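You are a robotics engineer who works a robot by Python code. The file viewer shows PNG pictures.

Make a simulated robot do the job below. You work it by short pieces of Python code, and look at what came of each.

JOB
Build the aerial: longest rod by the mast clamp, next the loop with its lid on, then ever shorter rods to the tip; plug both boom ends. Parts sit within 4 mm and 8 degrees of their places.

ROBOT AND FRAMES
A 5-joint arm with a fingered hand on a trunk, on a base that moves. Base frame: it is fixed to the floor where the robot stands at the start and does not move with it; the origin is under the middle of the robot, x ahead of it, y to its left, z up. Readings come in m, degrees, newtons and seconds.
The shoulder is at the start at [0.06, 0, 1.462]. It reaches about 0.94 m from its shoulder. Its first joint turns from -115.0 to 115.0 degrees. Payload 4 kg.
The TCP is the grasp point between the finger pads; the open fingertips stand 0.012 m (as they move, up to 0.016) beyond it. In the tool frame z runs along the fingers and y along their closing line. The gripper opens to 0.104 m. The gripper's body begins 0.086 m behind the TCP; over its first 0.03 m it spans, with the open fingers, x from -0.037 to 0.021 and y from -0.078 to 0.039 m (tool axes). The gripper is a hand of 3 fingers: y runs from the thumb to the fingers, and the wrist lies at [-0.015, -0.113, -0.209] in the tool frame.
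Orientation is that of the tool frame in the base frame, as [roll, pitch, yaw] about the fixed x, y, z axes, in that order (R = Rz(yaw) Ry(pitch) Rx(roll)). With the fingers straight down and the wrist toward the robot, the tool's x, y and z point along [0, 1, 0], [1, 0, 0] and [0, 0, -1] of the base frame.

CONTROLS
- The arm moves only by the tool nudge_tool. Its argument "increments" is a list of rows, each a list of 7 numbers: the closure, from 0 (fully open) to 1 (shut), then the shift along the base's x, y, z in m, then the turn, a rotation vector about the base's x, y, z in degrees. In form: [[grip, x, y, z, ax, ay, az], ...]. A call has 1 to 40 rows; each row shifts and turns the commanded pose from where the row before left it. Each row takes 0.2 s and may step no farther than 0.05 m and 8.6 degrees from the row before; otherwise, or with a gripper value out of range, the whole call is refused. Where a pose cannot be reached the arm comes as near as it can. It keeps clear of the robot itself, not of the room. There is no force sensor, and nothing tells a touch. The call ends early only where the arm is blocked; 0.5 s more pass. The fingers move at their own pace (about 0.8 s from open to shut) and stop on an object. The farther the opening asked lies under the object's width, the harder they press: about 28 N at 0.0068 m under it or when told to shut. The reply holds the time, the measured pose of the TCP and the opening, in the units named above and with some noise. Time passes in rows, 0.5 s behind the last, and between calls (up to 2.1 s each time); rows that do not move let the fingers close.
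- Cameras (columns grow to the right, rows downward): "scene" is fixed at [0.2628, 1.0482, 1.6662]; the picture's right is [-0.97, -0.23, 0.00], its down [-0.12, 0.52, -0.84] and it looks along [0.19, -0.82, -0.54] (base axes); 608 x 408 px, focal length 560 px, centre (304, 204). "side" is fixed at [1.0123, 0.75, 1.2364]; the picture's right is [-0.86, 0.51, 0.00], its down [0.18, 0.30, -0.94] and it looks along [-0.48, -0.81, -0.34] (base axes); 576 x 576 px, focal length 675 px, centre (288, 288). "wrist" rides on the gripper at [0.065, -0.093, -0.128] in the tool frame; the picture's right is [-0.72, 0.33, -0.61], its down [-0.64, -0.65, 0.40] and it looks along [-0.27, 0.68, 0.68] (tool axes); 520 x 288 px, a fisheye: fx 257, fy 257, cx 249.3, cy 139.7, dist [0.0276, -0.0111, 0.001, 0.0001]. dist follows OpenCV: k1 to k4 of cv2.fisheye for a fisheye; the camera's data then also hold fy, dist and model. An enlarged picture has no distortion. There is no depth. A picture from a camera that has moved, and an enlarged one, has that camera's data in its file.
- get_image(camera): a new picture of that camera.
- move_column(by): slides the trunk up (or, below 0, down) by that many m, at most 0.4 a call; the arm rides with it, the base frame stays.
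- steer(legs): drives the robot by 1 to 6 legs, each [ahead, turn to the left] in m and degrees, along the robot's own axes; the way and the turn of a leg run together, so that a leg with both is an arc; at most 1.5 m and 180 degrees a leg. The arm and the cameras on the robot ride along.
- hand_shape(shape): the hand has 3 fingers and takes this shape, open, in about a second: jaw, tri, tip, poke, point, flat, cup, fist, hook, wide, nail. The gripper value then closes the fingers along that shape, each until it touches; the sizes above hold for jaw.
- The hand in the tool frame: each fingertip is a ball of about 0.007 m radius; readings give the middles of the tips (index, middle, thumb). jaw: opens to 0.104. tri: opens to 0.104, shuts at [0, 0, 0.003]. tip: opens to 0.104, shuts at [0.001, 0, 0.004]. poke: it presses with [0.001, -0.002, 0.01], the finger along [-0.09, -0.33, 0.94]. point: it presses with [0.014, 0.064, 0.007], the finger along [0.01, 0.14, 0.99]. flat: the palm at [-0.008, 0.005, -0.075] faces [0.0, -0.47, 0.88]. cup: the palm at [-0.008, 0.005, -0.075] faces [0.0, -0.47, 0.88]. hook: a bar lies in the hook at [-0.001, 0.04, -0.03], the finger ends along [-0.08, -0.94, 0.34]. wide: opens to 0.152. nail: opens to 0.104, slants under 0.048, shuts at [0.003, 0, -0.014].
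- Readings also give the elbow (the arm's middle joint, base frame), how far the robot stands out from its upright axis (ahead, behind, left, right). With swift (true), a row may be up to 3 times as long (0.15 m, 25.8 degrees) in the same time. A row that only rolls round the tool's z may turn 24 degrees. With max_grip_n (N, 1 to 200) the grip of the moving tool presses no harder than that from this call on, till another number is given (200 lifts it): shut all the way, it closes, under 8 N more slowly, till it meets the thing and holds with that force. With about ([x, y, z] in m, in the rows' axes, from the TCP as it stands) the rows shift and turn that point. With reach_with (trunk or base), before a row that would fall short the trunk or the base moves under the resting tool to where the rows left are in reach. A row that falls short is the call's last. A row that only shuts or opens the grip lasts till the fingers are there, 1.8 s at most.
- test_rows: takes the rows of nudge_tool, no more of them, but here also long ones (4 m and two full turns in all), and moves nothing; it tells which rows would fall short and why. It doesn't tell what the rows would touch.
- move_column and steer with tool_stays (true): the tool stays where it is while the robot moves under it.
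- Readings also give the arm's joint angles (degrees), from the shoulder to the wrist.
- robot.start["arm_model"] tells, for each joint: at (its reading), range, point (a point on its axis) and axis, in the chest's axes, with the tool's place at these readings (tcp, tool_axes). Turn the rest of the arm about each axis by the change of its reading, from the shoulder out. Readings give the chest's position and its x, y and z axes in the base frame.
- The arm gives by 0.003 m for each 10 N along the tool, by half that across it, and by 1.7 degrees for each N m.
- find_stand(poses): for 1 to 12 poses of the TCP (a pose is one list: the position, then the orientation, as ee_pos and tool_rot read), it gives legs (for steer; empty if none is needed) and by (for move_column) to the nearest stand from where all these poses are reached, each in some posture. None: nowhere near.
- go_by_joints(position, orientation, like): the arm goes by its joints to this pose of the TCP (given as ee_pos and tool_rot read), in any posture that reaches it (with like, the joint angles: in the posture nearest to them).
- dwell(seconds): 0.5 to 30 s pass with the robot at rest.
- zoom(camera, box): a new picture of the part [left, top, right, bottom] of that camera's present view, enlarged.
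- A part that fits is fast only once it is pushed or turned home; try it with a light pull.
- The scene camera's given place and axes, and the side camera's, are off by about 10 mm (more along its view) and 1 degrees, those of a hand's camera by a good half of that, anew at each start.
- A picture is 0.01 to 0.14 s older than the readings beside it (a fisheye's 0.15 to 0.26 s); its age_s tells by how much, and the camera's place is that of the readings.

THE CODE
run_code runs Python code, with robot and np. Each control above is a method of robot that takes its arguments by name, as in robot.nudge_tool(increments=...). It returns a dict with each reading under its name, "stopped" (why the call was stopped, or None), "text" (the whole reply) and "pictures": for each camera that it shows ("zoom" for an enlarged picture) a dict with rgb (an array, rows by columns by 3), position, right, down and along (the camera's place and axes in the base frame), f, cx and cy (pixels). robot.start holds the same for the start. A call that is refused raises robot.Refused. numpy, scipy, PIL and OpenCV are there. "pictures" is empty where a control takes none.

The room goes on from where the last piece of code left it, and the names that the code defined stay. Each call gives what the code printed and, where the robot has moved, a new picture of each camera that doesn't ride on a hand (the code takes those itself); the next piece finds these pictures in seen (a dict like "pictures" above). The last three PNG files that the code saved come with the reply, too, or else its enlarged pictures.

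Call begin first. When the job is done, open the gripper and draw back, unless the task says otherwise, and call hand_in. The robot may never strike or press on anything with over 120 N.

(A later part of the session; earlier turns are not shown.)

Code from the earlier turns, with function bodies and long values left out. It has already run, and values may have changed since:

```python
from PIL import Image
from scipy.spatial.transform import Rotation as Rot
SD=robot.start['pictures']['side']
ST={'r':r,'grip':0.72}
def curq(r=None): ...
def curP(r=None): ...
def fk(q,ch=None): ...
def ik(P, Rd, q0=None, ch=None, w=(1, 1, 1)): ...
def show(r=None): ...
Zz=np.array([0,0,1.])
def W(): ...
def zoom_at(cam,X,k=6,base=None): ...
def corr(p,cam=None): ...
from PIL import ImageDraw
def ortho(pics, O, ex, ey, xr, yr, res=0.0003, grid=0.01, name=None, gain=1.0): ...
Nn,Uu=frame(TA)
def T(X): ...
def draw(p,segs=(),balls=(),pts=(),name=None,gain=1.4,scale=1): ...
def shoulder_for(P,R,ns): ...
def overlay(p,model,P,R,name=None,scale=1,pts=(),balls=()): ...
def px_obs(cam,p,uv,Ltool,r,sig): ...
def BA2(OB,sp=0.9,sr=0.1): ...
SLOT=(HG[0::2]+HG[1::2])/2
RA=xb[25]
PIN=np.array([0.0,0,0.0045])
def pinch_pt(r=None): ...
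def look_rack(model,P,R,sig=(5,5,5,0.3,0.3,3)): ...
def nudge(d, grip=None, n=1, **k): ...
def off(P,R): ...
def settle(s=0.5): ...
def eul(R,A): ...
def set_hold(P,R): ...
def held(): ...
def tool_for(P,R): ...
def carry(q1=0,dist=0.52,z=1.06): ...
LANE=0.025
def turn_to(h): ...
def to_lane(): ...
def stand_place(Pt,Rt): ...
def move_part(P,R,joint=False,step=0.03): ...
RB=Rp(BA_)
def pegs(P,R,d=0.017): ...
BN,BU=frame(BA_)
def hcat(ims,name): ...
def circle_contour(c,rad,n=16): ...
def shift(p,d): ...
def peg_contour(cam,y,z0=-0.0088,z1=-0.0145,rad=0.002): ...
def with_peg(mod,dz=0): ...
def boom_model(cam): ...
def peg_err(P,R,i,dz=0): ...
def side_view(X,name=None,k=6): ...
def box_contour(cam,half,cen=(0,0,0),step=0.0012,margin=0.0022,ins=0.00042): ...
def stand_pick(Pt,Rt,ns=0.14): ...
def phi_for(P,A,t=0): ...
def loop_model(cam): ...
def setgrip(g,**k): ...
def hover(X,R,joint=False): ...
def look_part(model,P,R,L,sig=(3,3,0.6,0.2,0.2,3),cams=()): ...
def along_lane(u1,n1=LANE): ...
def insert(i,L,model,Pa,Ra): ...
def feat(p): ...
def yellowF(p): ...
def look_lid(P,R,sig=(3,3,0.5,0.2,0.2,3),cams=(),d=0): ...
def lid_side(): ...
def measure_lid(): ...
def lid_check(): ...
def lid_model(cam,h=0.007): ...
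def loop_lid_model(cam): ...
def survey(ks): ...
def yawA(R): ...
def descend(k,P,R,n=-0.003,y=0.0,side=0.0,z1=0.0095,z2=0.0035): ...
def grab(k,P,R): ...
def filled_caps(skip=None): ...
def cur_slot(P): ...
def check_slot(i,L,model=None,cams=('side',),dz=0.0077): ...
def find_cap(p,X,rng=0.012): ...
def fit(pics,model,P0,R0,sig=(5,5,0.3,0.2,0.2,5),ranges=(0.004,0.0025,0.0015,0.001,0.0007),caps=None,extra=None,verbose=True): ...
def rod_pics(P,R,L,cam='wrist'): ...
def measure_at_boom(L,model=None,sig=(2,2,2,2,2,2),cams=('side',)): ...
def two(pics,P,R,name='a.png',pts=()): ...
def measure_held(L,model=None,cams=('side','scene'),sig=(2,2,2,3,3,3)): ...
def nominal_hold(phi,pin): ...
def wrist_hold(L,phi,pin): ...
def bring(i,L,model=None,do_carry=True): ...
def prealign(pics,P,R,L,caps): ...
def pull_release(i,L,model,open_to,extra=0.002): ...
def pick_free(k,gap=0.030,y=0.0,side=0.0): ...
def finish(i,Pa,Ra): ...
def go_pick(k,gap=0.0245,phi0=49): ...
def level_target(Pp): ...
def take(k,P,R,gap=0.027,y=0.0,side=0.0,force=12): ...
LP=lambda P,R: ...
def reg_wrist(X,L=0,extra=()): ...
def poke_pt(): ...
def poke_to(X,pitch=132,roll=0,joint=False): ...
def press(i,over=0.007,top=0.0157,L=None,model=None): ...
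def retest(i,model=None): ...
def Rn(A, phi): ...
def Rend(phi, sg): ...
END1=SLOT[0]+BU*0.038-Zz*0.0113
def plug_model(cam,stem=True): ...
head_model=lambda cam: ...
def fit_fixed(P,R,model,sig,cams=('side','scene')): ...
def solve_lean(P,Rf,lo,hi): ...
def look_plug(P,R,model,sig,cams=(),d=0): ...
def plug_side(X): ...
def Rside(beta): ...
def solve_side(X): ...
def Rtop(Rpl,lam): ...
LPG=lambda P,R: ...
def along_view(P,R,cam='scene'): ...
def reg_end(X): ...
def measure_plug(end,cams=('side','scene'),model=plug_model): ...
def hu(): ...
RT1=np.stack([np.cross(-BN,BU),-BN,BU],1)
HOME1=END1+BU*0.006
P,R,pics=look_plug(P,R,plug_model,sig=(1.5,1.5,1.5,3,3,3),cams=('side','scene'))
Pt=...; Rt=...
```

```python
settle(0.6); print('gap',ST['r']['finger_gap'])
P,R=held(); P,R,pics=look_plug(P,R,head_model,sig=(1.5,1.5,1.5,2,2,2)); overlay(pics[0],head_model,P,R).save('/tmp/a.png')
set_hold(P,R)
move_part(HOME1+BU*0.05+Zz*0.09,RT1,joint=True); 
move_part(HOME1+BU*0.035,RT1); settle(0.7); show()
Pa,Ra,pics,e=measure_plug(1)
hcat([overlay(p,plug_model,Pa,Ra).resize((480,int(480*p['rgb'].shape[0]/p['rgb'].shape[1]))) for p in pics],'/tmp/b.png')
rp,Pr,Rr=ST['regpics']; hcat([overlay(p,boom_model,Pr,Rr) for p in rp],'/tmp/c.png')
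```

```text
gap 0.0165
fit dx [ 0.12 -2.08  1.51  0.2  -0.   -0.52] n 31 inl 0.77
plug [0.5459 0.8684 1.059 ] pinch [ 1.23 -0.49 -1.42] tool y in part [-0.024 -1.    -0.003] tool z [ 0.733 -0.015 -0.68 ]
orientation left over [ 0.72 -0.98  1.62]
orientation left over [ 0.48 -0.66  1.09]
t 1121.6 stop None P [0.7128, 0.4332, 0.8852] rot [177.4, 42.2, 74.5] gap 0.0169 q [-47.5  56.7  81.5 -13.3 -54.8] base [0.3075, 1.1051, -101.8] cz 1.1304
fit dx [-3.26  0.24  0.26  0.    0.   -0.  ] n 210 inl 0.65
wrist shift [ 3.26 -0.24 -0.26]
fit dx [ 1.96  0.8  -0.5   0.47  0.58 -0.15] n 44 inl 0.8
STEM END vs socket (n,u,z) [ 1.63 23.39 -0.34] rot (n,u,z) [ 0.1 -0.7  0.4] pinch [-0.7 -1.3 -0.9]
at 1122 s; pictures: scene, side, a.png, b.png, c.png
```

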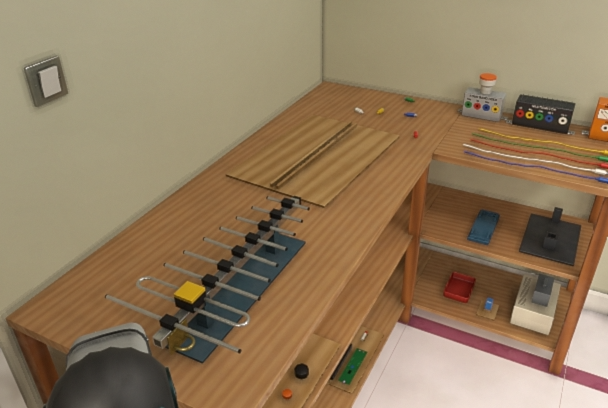

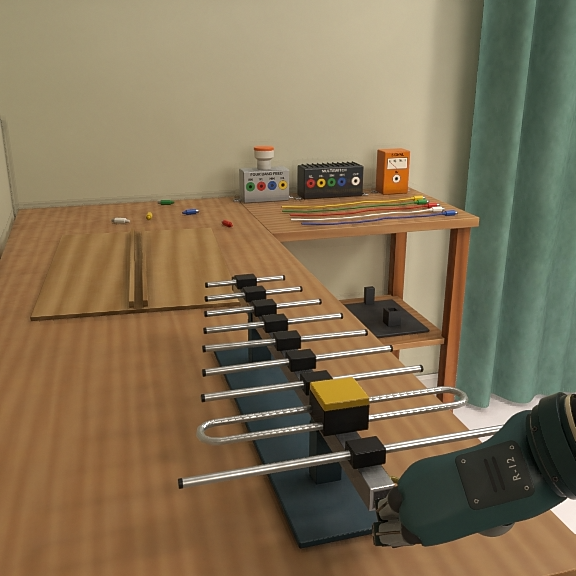

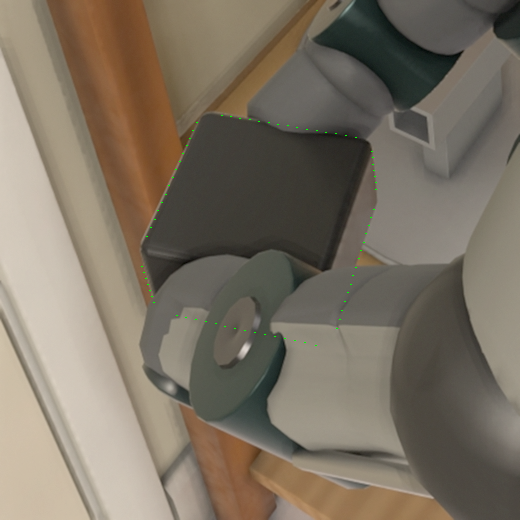

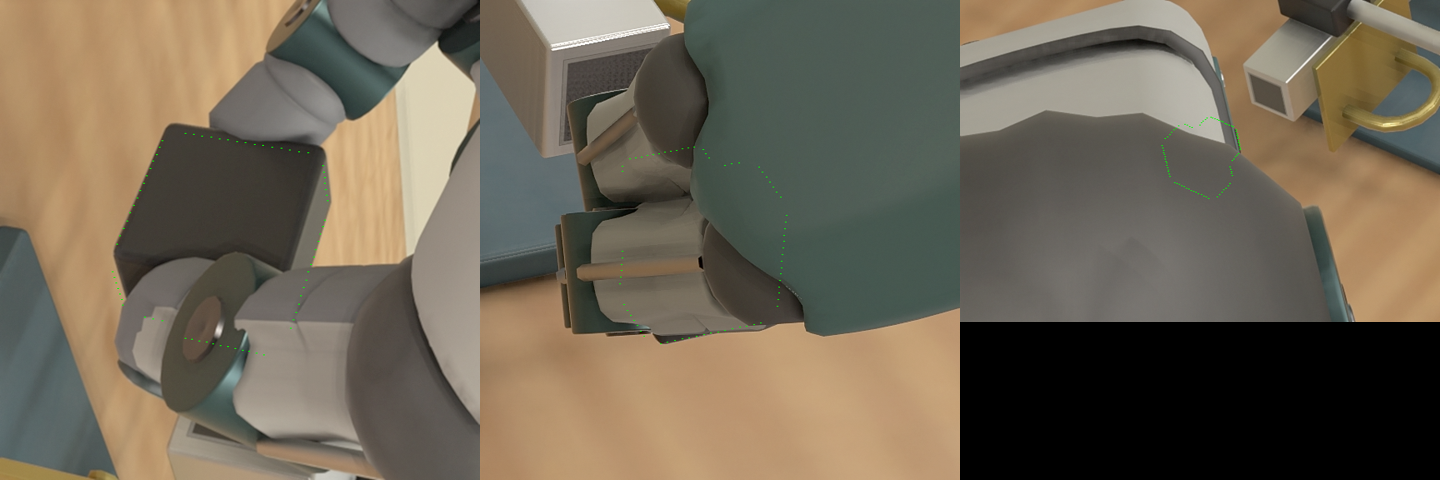

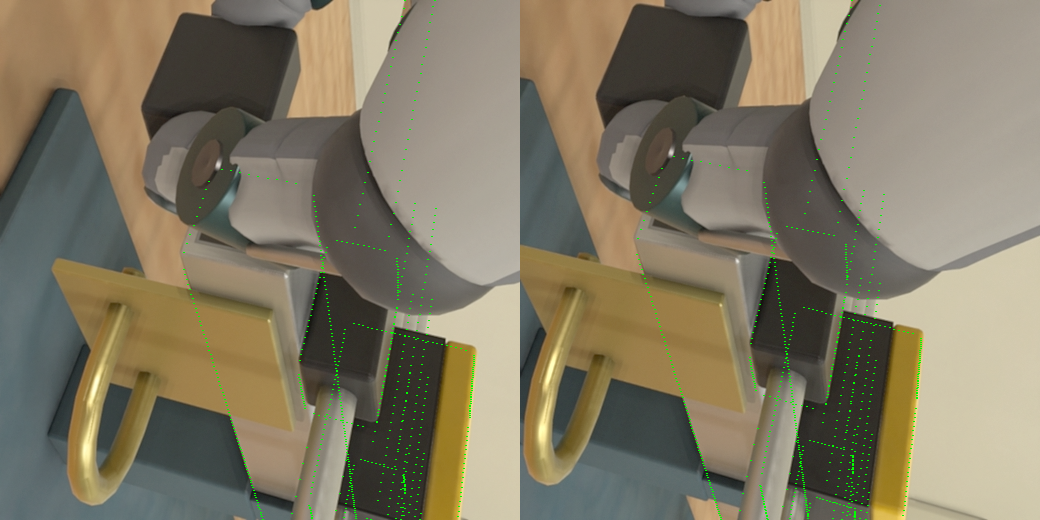

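```python
ps=[];qs=[]
for i in range(6):
    r=robot.get_image(camera='wrist'); w=r['pictures']['wrist']; print(np.round(w['position'],4),np.round(w['along'],4),r.get('ee_pos'))
for i in range(3):
    z=zoom_at('wrist',END1,6,corr(w)); print(np.round(z['position'],4),np.round(z['along'],4))
draw(w).resize((1040,576)).save('/tmp/a.png')
```

```text
[0.6522 0.5883 0.934 ] [ 0.5199 -0.7994 -0.3011] None
[0.6522 0.5883 0.934 ] [ 0.5199 -0.7994 -0.3011] None
[0.6522 0.5883 0.934 ] [ 0.5199 -0.7994 -0.3011] None
[0.6522 0.5883 0.934 ] [ 0.5199 -0.7994 -0.3011] None
[0.6522 0.5883 0.934 ] [ 0.5199 -0.7994 -0.3011] None
[0.6522 0.5883 0.934 ] [ 0.5199 -0.7994 -0.3011] None
[0.6522 0.5883 0.934 ] [ 0.5199 -0.7994 -0.3011]
[0.6522 0.5883 0.934 ] [ 0.5199 -0.7994 -0.3011]
[0.6522 0.5883 0.934 ] [ 0.5199 -0.7994 -0.3011]
at 1122 s; pictures: a.png
```

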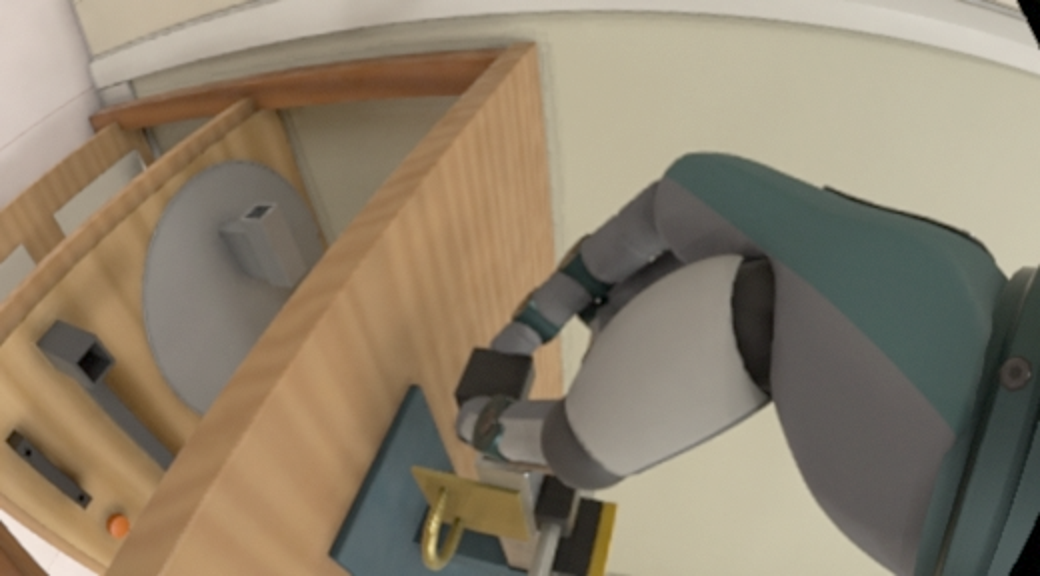

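```python
settle(0.5)
Pa,Ra,pics,e=measure_plug(1,cams=(),model=head_model)
i1=overlay(pics[0],head_model,Pa,Ra)
cor=Pa+Ra@np.array([0.011,-0.011,0.006]); print(T(cor-END1), T(Ra[:,0]))
zs=zoom_at('side',cor,8,corr(SD)); i2=overlay(zs,head_model,Pa,Ra)
hcat([i1,i2],'/tmp/a.png')
rp,Pr,Rr=ST['regpics']; im=draw(rp[0]); d_=ImageDraw.Draw(im)
for m in ST['M']: pass
hcat([overlay(rp[0],boom_model,Pr,Rr),overlay(rp[0],boom_model,SLOT[0],RB)],'/tmp/b.png')
draw(zs).resize((1000,1000)).save('/tmp/c.png')
```

```text
fit dx [-3.4   0.09  0.28  0.    0.   -0.  ] n 212 inl 0.65
wrist shift [ 3.4  -0.09 -0.28]
fit dx [-0.19 -0.64  0.87 -0.14  0.22  0.19] n 34 inl 1.0
STEM END vs socket (n,u,z) [ 2.44 24.41  0.  ] rot (n,u,z) [-0.2 -0.5  0.5] pinch [-0.5 -0.6 -1.8]
[ 0.0133  0.0465 -0.011 ] [ 0.0092 -0.0028 -1.    ]
at 1122 s; pictures: scene, side, a.png, b.png, c.png
```

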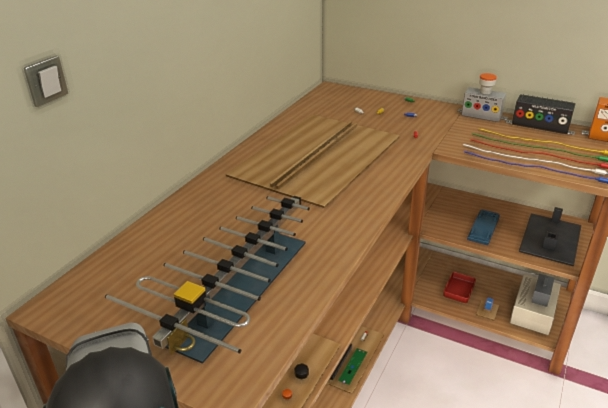

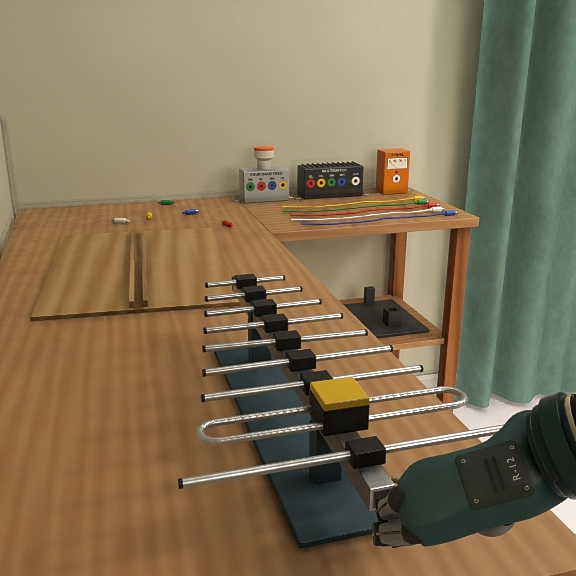

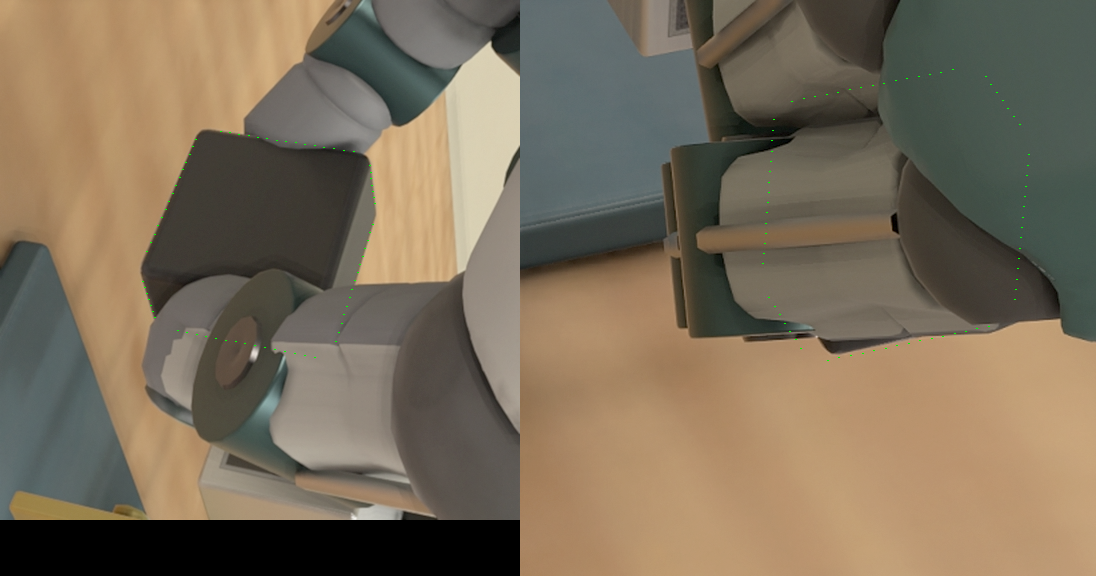

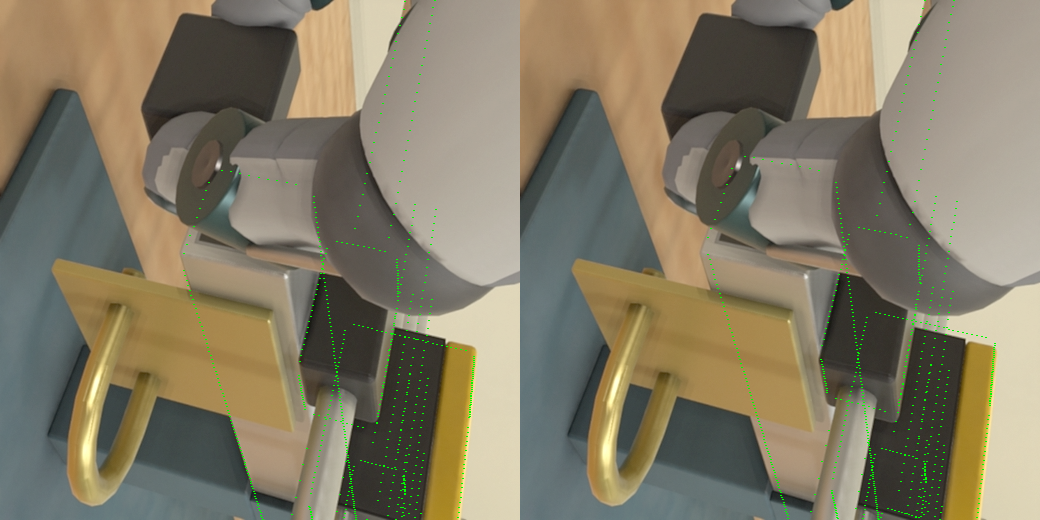

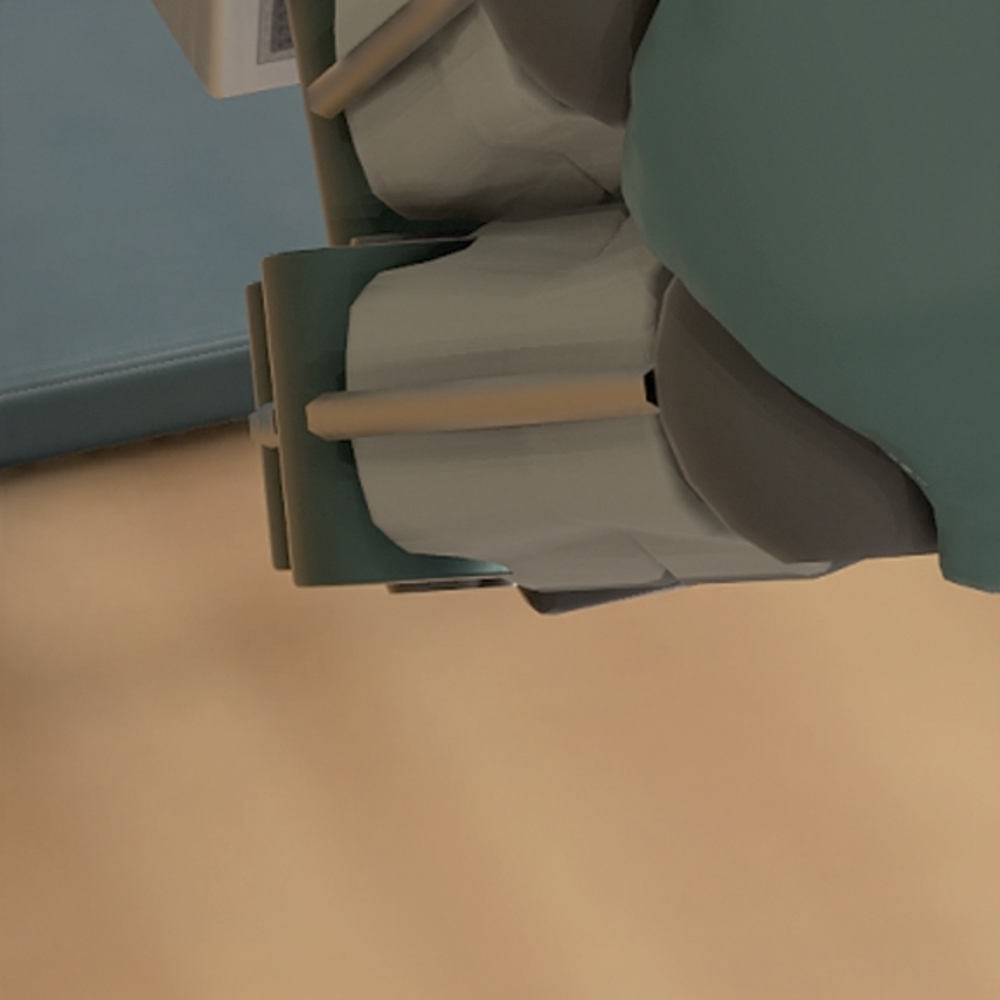

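```python
def head_side(cam):
    P,D,Nv,K=head_model(cam)
    if np.linalg.norm(cam)<0.3: return P,D,Nv,K
    ok=(P[:,0]>0.009)&(((P[:,2]>0.004)&(P[:,1]<0.002))|((P[:,1]<-0.009)&(P[:,2]>0.002)))
    return P[ok],D[ok],Nv[ok],K[ok]
nudge(-(Nn*0.0019+Uu*0.0205+Zz*0.0),n=5); settle(0.8)
Pa,Ra,pics,e=measure_plug(1,cams=(),model=head_model)
i1=overlay(pics[0],head_model,Pa,Ra)
cor=Pa+Ra@np.array([0.011,-0.011,0.006])
zs=zoom_at('side',cor,10,corr(SD)); i2=overlay(zs,head_model,Pa,Ra)
hcat([i1,i2],'/tmp/a.png')
rp,Pr,Rr=ST['regpics']
overlay(rp[0],boom_model,Pr,Rr).resize((900,900)).save('/tmp/b.png')
```

```text
fit dx [ 0.35  0.21 -0.57 -0.   -0.    0.  ] n 210 inl 0.66
wrist shift [-0.35 -0.21  0.57]
fit dx [-0.16 -0.21 -0.33  0.55 -0.36 -0.7 ] n 31 inl 1.0
STEM END vs socket (n,u,z) [-2.84  3.86 -0.84] rot (n,u,z) [-0.3 -0.9 -0.8] pinch [-0.4 -0.5 -1.5]
at 1124 s; pictures: scene, side, a.png, b.png
```

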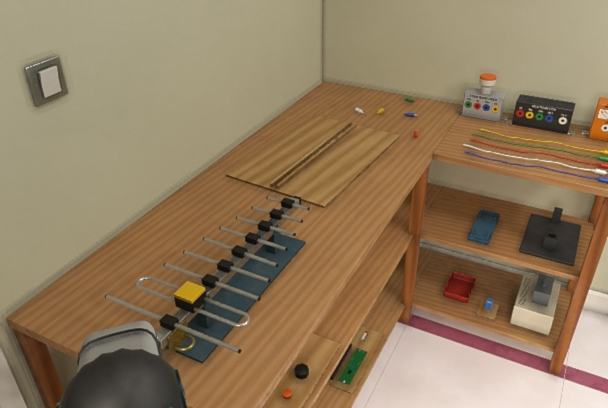

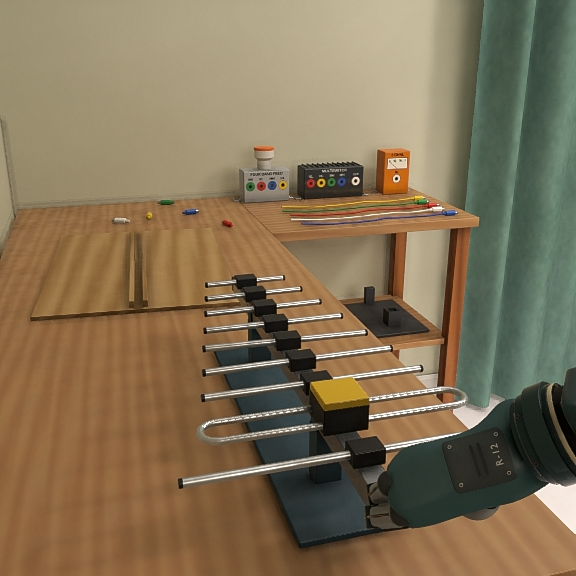

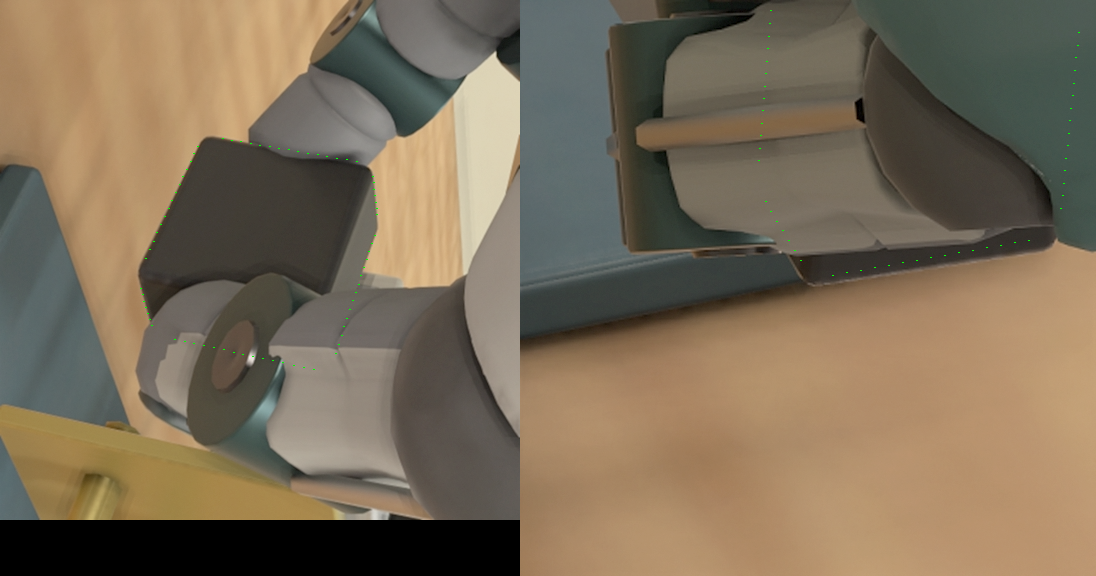

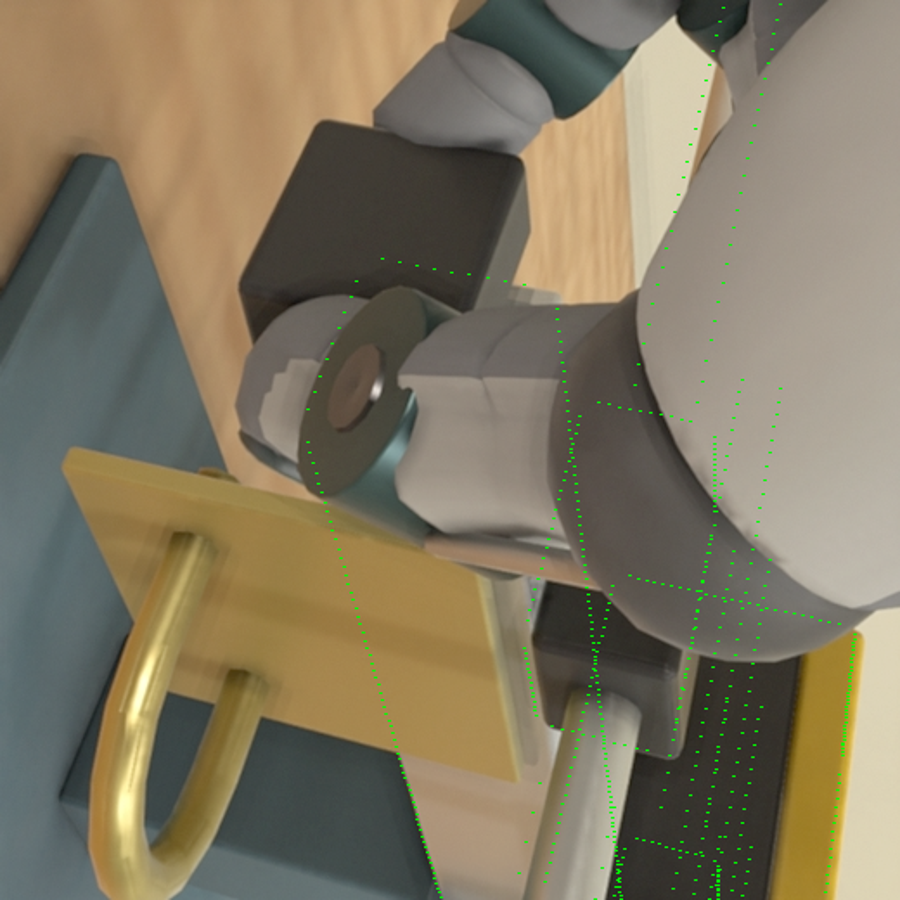

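```python
def head_side(cam):
    P,D,Nv=box_contour(cam,(0.011,0.011,0.006),step=0.0003,margin=0.0013); P,D,Nv=map(np.array,(P,D,Nv))
    a=(P[:,0]>0.010)&(P[:,2]>0.005)&(np.arange(len(P))%3==0)      # lower edge of outer face
    b=(P[:,0]>0.010)&(P[:,1]<-0.010)&(P[:,2]>0.0025)               # lower far edge
    c=(P[:,1]>0.010)&(P[:,2]>0.005)&(P[:,0]>0.0088)                # near edge of the outer face, its foot
    ok=a|b|c; return P[ok],D[ok],Nv[ok],np.zeros(ok.sum(),int)
def measure1(n=3):
    es=[]
    for i in range(n):
        settle(0.5)
        Pa,Ra,pics,e=measure_plug(1,cams=(),model=head_model)
        zs=zoom_at('side',Pa+Ra@np.array([0.011,0,0.006]),10,corr(SD))
        Pb,Rb=fit([zs],head_side,Pa,Ra,sig=(0.05,3,3,0.3,0.3,0.3),ranges=(0.0018,0.0012,0.0008,0.0006))
        e=T(Pb-Rb[:,2]*0.016-END1); print('   joint',(e*1000).round(2),T(Rot.from_matrix(Rb@RT1.T).as_rotvec(degrees=True)).round(1),'TCP',(T(curP()-END1)*1000).round(1)); es.append(e)
    hcat([overlay(pics[0],head_model,Pa,Ra),overlay(zs,head_side,Pb,Rb)],'/tmp/a.png')
    return np.mean(es,0)
e=measure1(4); print(e*1000)
```

```text
fit dx [ 0.32  0.18 -0.53 -0.   -0.    0.  ] n 208 inl 0.66
wrist shift [-0.32 -0.18  0.53]
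fit dx [-0.05 -0.15 -0.18  0.4  -0.16 -0.38] n 30 inl 1.0
STEM END vs socket (n,u,z) [-2.78  3.71 -0.97] rot (n,u,z) [-0.1 -1.3 -1.2] pinch [-0.3 -0.3 -1.3]
fit dx [ 0.   -0.4   0.97  0.02 -0.   -0.03] n 32 inl 1.0
   joint [-2.36  4.67 -0.97] [-0.1 -1.3 -1.2] TCP [-1.9 21.7  2.1]
fit dx [ 0.36  0.21 -0.56 -0.   -0.    0.  ] n 205 inl 0.67
wrist shift [-0.36 -0.21  0.57]
fit dx [ 0.16 -0.09 -0.12  0.25 -0.2  -0.16] n 31 inl 1.0
STEM END vs socket (n,u,z) [-2.79  3.56 -1.06] rot (n,u,z) [ 0.1 -1.5 -1.5] pinch [-0.5 -0.2 -1.1]
fit dx [ 0.   -0.27  0.99  0.01 -0.   -0.02] n 32 inl 0.91
   joint [-2.5   4.54 -1.05] [ 0.1 -1.5 -1.5] TCP [-1.9 21.7  2.2]
fit dx [ 0.45  0.22 -0.56 -0.   -0.    0.  ] n 211 inl 0.66
wrist shift [-0.45 -0.22  0.56]
fit dx [-0.44 -0.23 -0.34 -0.25  0.09  1.29] n 29 inl 1.0
STEM END vs socket (n,u,z) [-2.6   3.2  -0.59] rot (n,u,z) [-0.  -0.2 -1.2] pinch [-0.   0.  -0.8]
fit dx [ 0.   -0.14  0.93 -0.02 -0.    0.02] n 32 inl 0.94
   joint [-2.43  4.13 -0.59] [-0.  -0.2 -1.2] TCP [-1.9 21.7  2.2]
fit dx [ 0.32  0.27 -0.56 -0.   -0.    0.  ] n 206 inl 0.67
wrist shift [-0.32 -0.27  0.56]
fit dx [ 0.05  0.02 -0.11 -0.06 -0.04  0.43] n 29 inl 1.0
STEM END vs socket (n,u,z) [-2.48  3.05 -0.66] rot (n,u,z) [ 0.   0.2 -1.2] pinch [-0.1 -0.  -0.7]
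fit dx [ 0.   -0.07  1.   -0.02 -0.    0.01] n 32 inl 0.91
   joint [-2.39  4.05 -0.66] [ 0.   0.3 -1.1] TCP [-1.9 21.7  2.2]
[-2.4213  4.3485 -0.8162]
at 1126 s; pictures: scene, side, a.png
```

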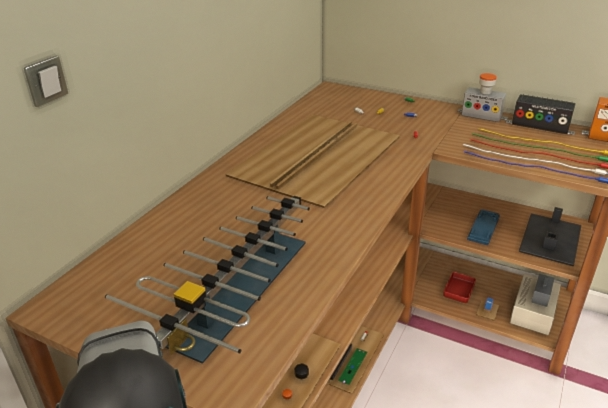

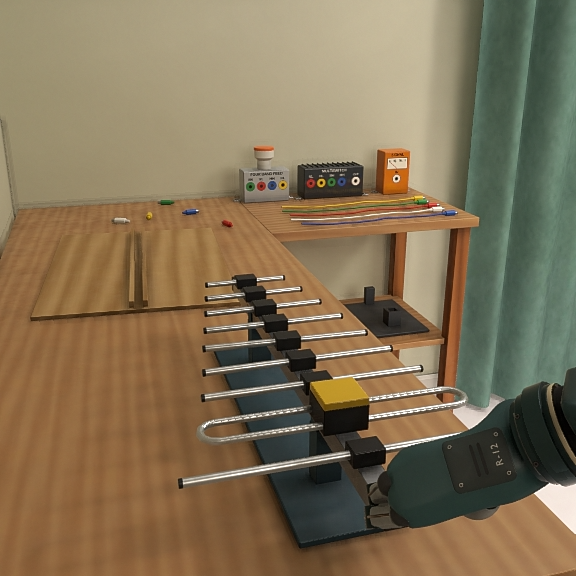

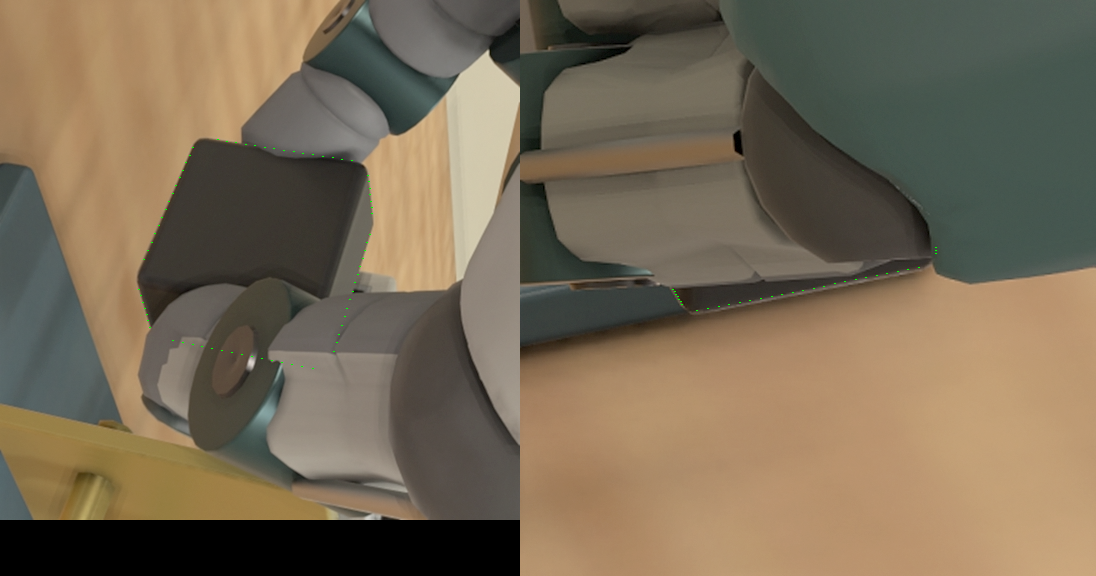

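```python
import io,contextlib
def m1(n=2):
    b=io.StringIO()
    with contextlib.redirect_stdout(b): e=measure1(n)
    print('\n'.join(l for l in b.getvalue().split('\n') if 'STEM' in l or 'joint' in l or 'shift' in l)); return e
nudge(Nn*0.0024+Zz*0.0008-Uu*0.002,n=3); e=m1(3); print(e*1000)
```

```text
wrist shift [1.84 0.   0.21]
STEM END vs socket (n,u,z) [ 2.41  2.52 -1.14] rot (n,u,z) [-0.1 -0.1 -1. ] pinch [-1.1 -0.2 -1.2]
   joint [ 1.14  0.51 -1.14] [-0.1 -0.1 -1. ] TCP [ 0.9 20.3  3. ]
wrist shift [2.02 0.54 0.2 ]
STEM END vs socket (n,u,z) [ 2.56  3.08 -1.13] rot (n,u,z) [-0.2 -0.2 -1.1] pinch [-1.2 -0.2 -1.4]
   joint [ 4.23  4.47 -1.13] [-0.2 -0.2 -1.1] TCP [ 0.9 20.2  3.1]
wrist shift [ 2.58  1.39 -0.13]
STEM END vs socket (n,u,z) [ 3.11  3.97 -1.57] rot (n,u,z) [-0.3 -0.  -1.1] pinch [-1.2 -0.2 -1.4]
   joint [ 4.36  3.94 -1.57] [-0.3 -0.  -1.1] TCP [ 0.9 20.2  3. ]
[ 3.2441  2.9745 -1.2766]
at 1129 s; pictures: scene, side, a.png
```

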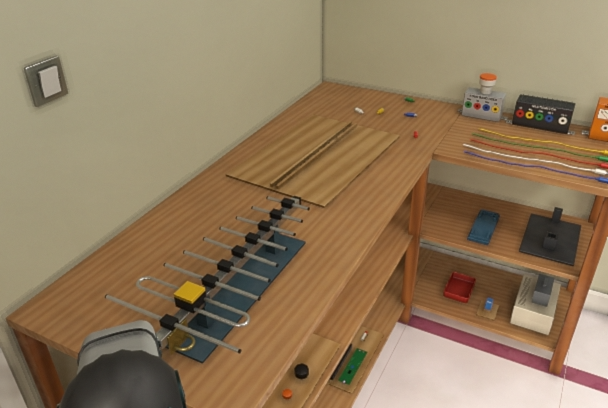

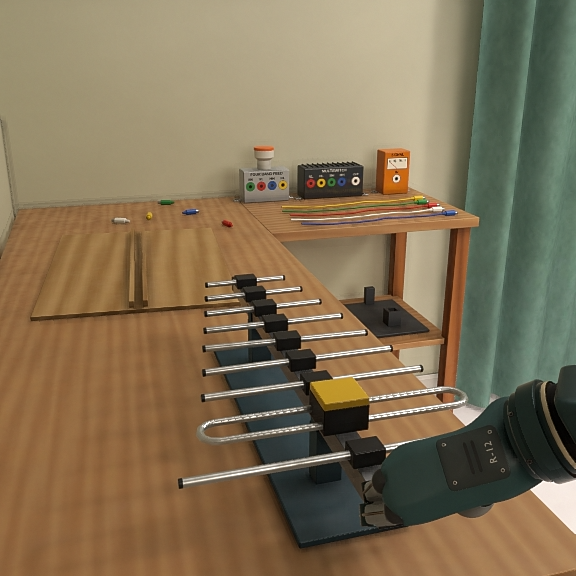

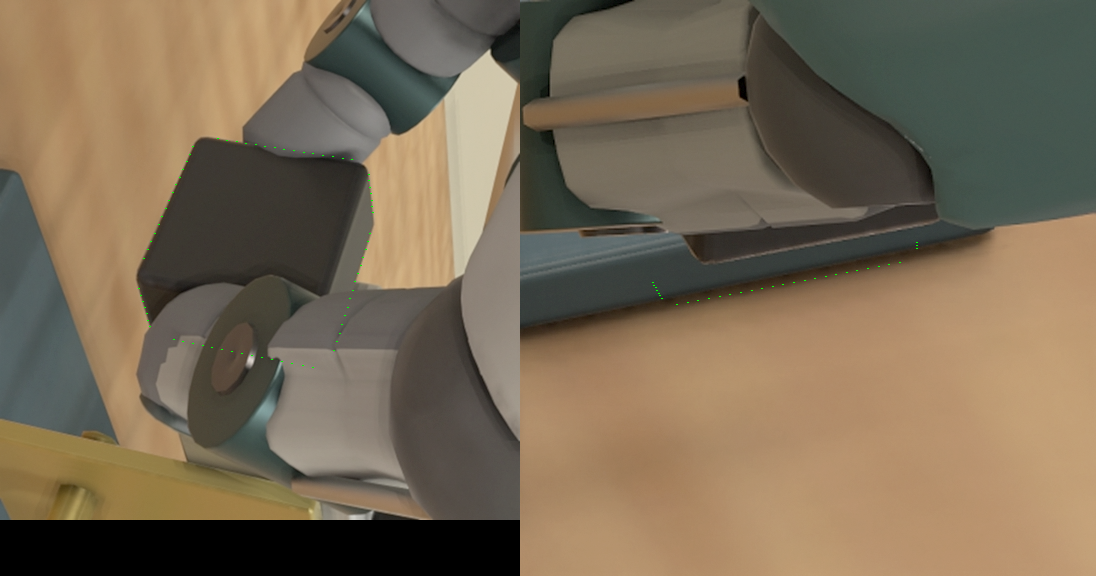

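```python
def edge_views():
    w=corr(W())
    zw=[zoom_at('wrist',END1-BU*0.05,4.5,w),zoom_at('wrist',END1+BU*0.005-Zz*0.005,6,w)]
    zs=zoom_at('side',END1+BU*0.005-Zz*0.005,6,corr(SD))
    o1=ortho(zw,END1-BN*0.011,BU,Zz,(-0.11,0.04),(-0.025,0.025),res=0.000125,grid=0.005,gain=1.5)
    o2=ortho([zs],END1+BN*0.011,BU,Zz,(-0.11,0.04),(-0.025,0.025),res=0.000125,grid=0.005,gain=1.5)
    for o in (o1,o2):
        d=ImageDraw.Draw(o)
        for z in (-0.011,0.011):
            y=(0.025-z)/0.000125
            for x in range(0,1200,12): d.line([x,y,x+2,y],fill=(255,0,0))
    im=Image.new('RGB',(1200,800)); im.paste(o1,(0,0)); im.paste(o2,(0,400)); im.save('/tmp/a.png')
    print('wrist cam',(T(w['position']-END1)*1000).round(0),'side cam',(T(corr(SD)['position']-END1)*1000).round(0))
    return zw,zs
zw,zs=edge_views()
```

```text
wrist cam [-92. 156.  45.] side cam [203. 421. 349.]
at 1129 s; pictures: a.png
```

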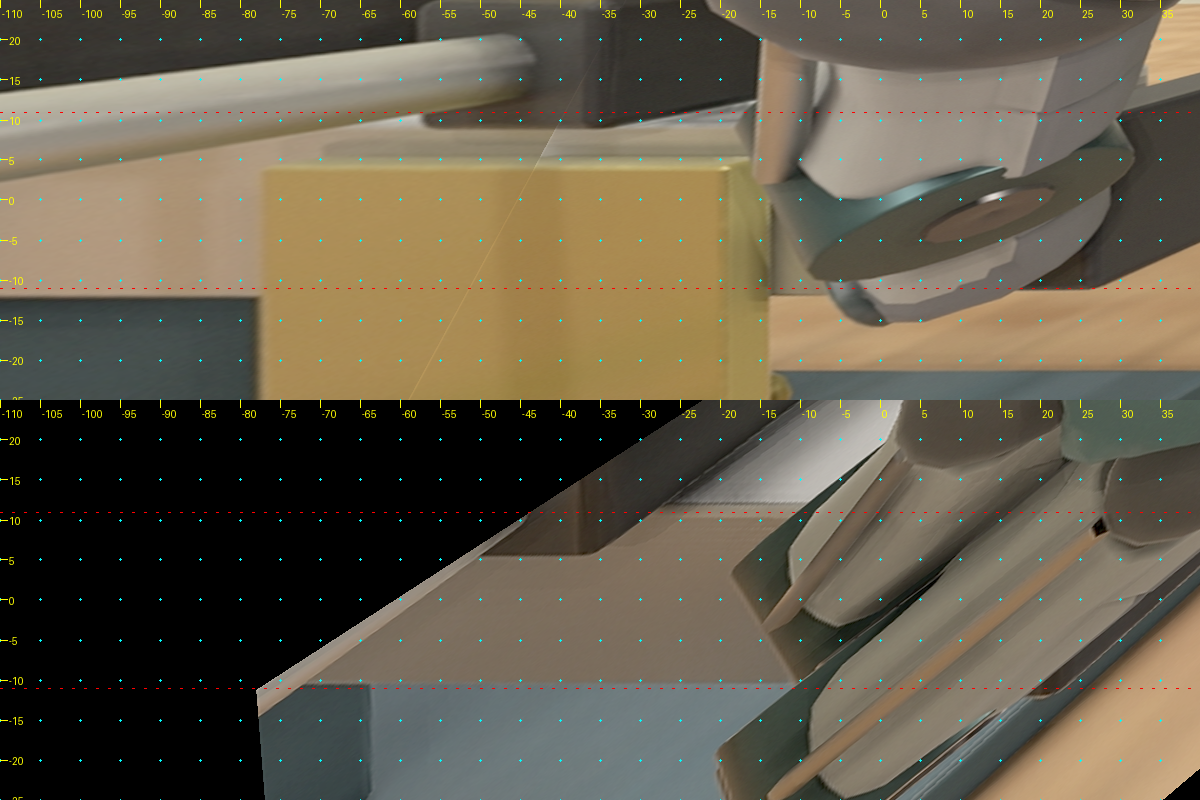

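```python
def tcp1(): print('TCP',(T(curP()-END1)*1000).round(1),'fk',(T(fk(curq())[0]-END1)*1000).round(1),ST['r']['stopped'],ST['r']['finger_gap'])
tcp1()
nudge(-BN*0.0005-BU*0.0015,n=1); settle(0.5); tcp1()
nudge(-BU*0.0045,n=4); settle(0.7); tcp1()
zw,zs=edge_views()
P,R=held(); P,R,pics=look_plug(P,R,head_model,sig=(1.5,1.5,1.5,2,2,2)); overlay(pics[0],head_model,P,R).save('/tmp/b.png')
```

```text
TCP [ 0.9 20.2  3. ] fk [ 2.9 21.   2.9] None 0.0161
TCP [ 0.8 17.9  3.2] fk [ 2.7 19.5  3.9] None 0.0161
TCP [-0.2 13.8  3.6] fk [ 1.7 14.8  3.7] None 0.0162
wrist cam [-94. 151.  47.] side cam [203. 421. 349.]
fit dx [-0.79  0.55 -0.29  0.04 -0.14 -0.57] n 35 inl 0.97
plug [0.5821 0.5674 0.8811] pinch [-0.41 -0.76 -1.11] tool y in part [-0.017 -1.     0.022] tool z [ 0.737 -0.027 -0.676]
at 1131 s; pictures: scene, side, a.png, b.png
```

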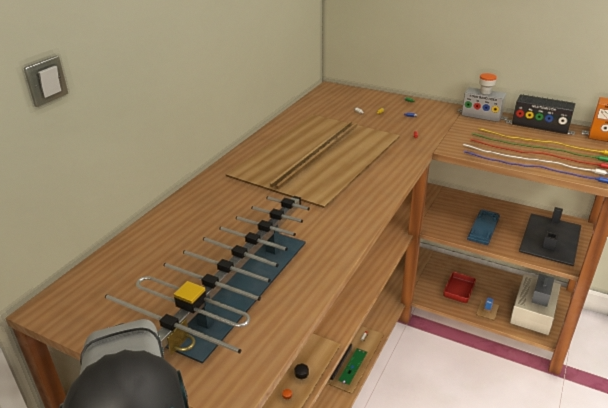

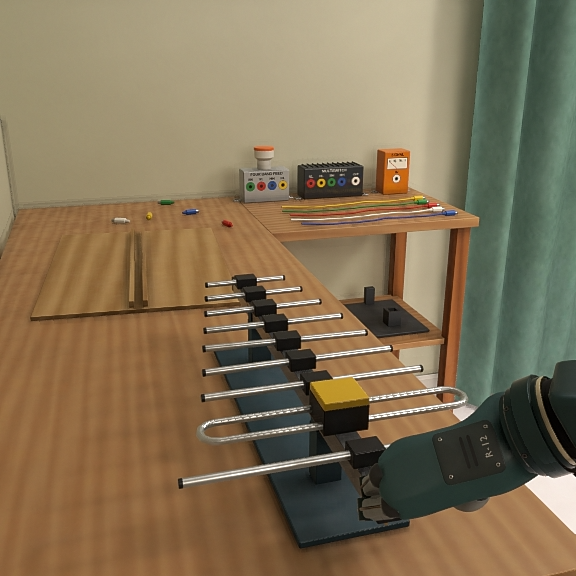

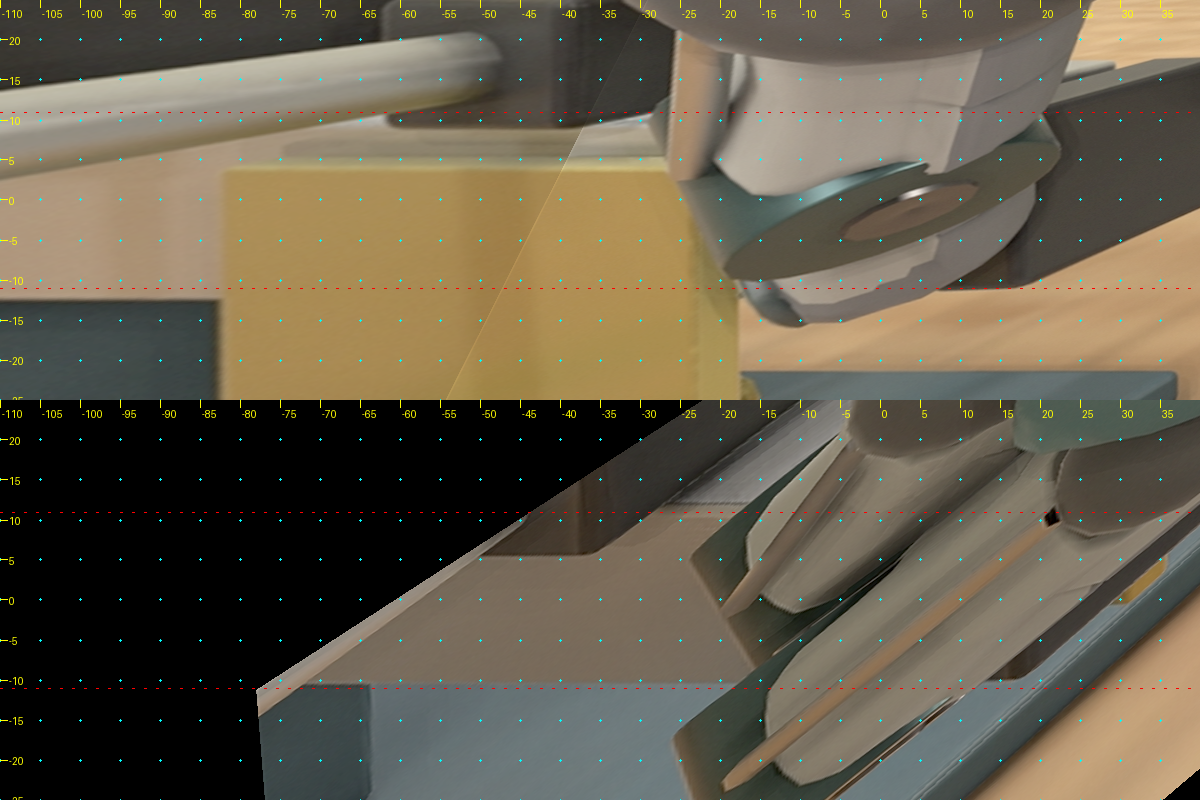

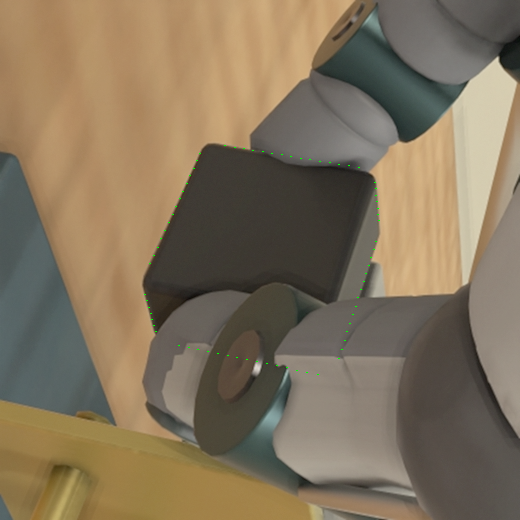

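```python
nudge(-BU*0.0065-Zz*0.0004,n=6); settle(0.7); tcp1()
zw,zs=edge_views()
P,R=held(); P,R,pics=look_plug(P,R,head_model,sig=(1.5,1.5,1.5,2,2,2)); overlay(pics[0],head_model,P,R).save('/tmp/b.png'); print((T(P-HOME1)*1000).round(1))
zs=zoom_at('side',HOME1,6,corr(SD)); overlay(zs,head_model,HOME1,RT1).save('/tmp/c.png')
```

```text
TCP [0.  7.6 3.8] fk [2.2 9.  3.9] None 0.0165
wrist cam [-93. 146.  46.] side cam [203. 421. 349.]
fit dx [ 0.37  0.25  0.9   0.2   0.27 -0.78] n 42 inl 0.81
plug [0.5826 0.5623 0.8801] pinch [-1.56 -0.48 -2.31] tool y in part [-0.014 -1.     0.024] tool z [ 0.742 -0.027 -0.67 ]
[-0.3  0.8 -1.1]
at 1133 s; pictures: scene, side, a.png, b.png, c.png
```

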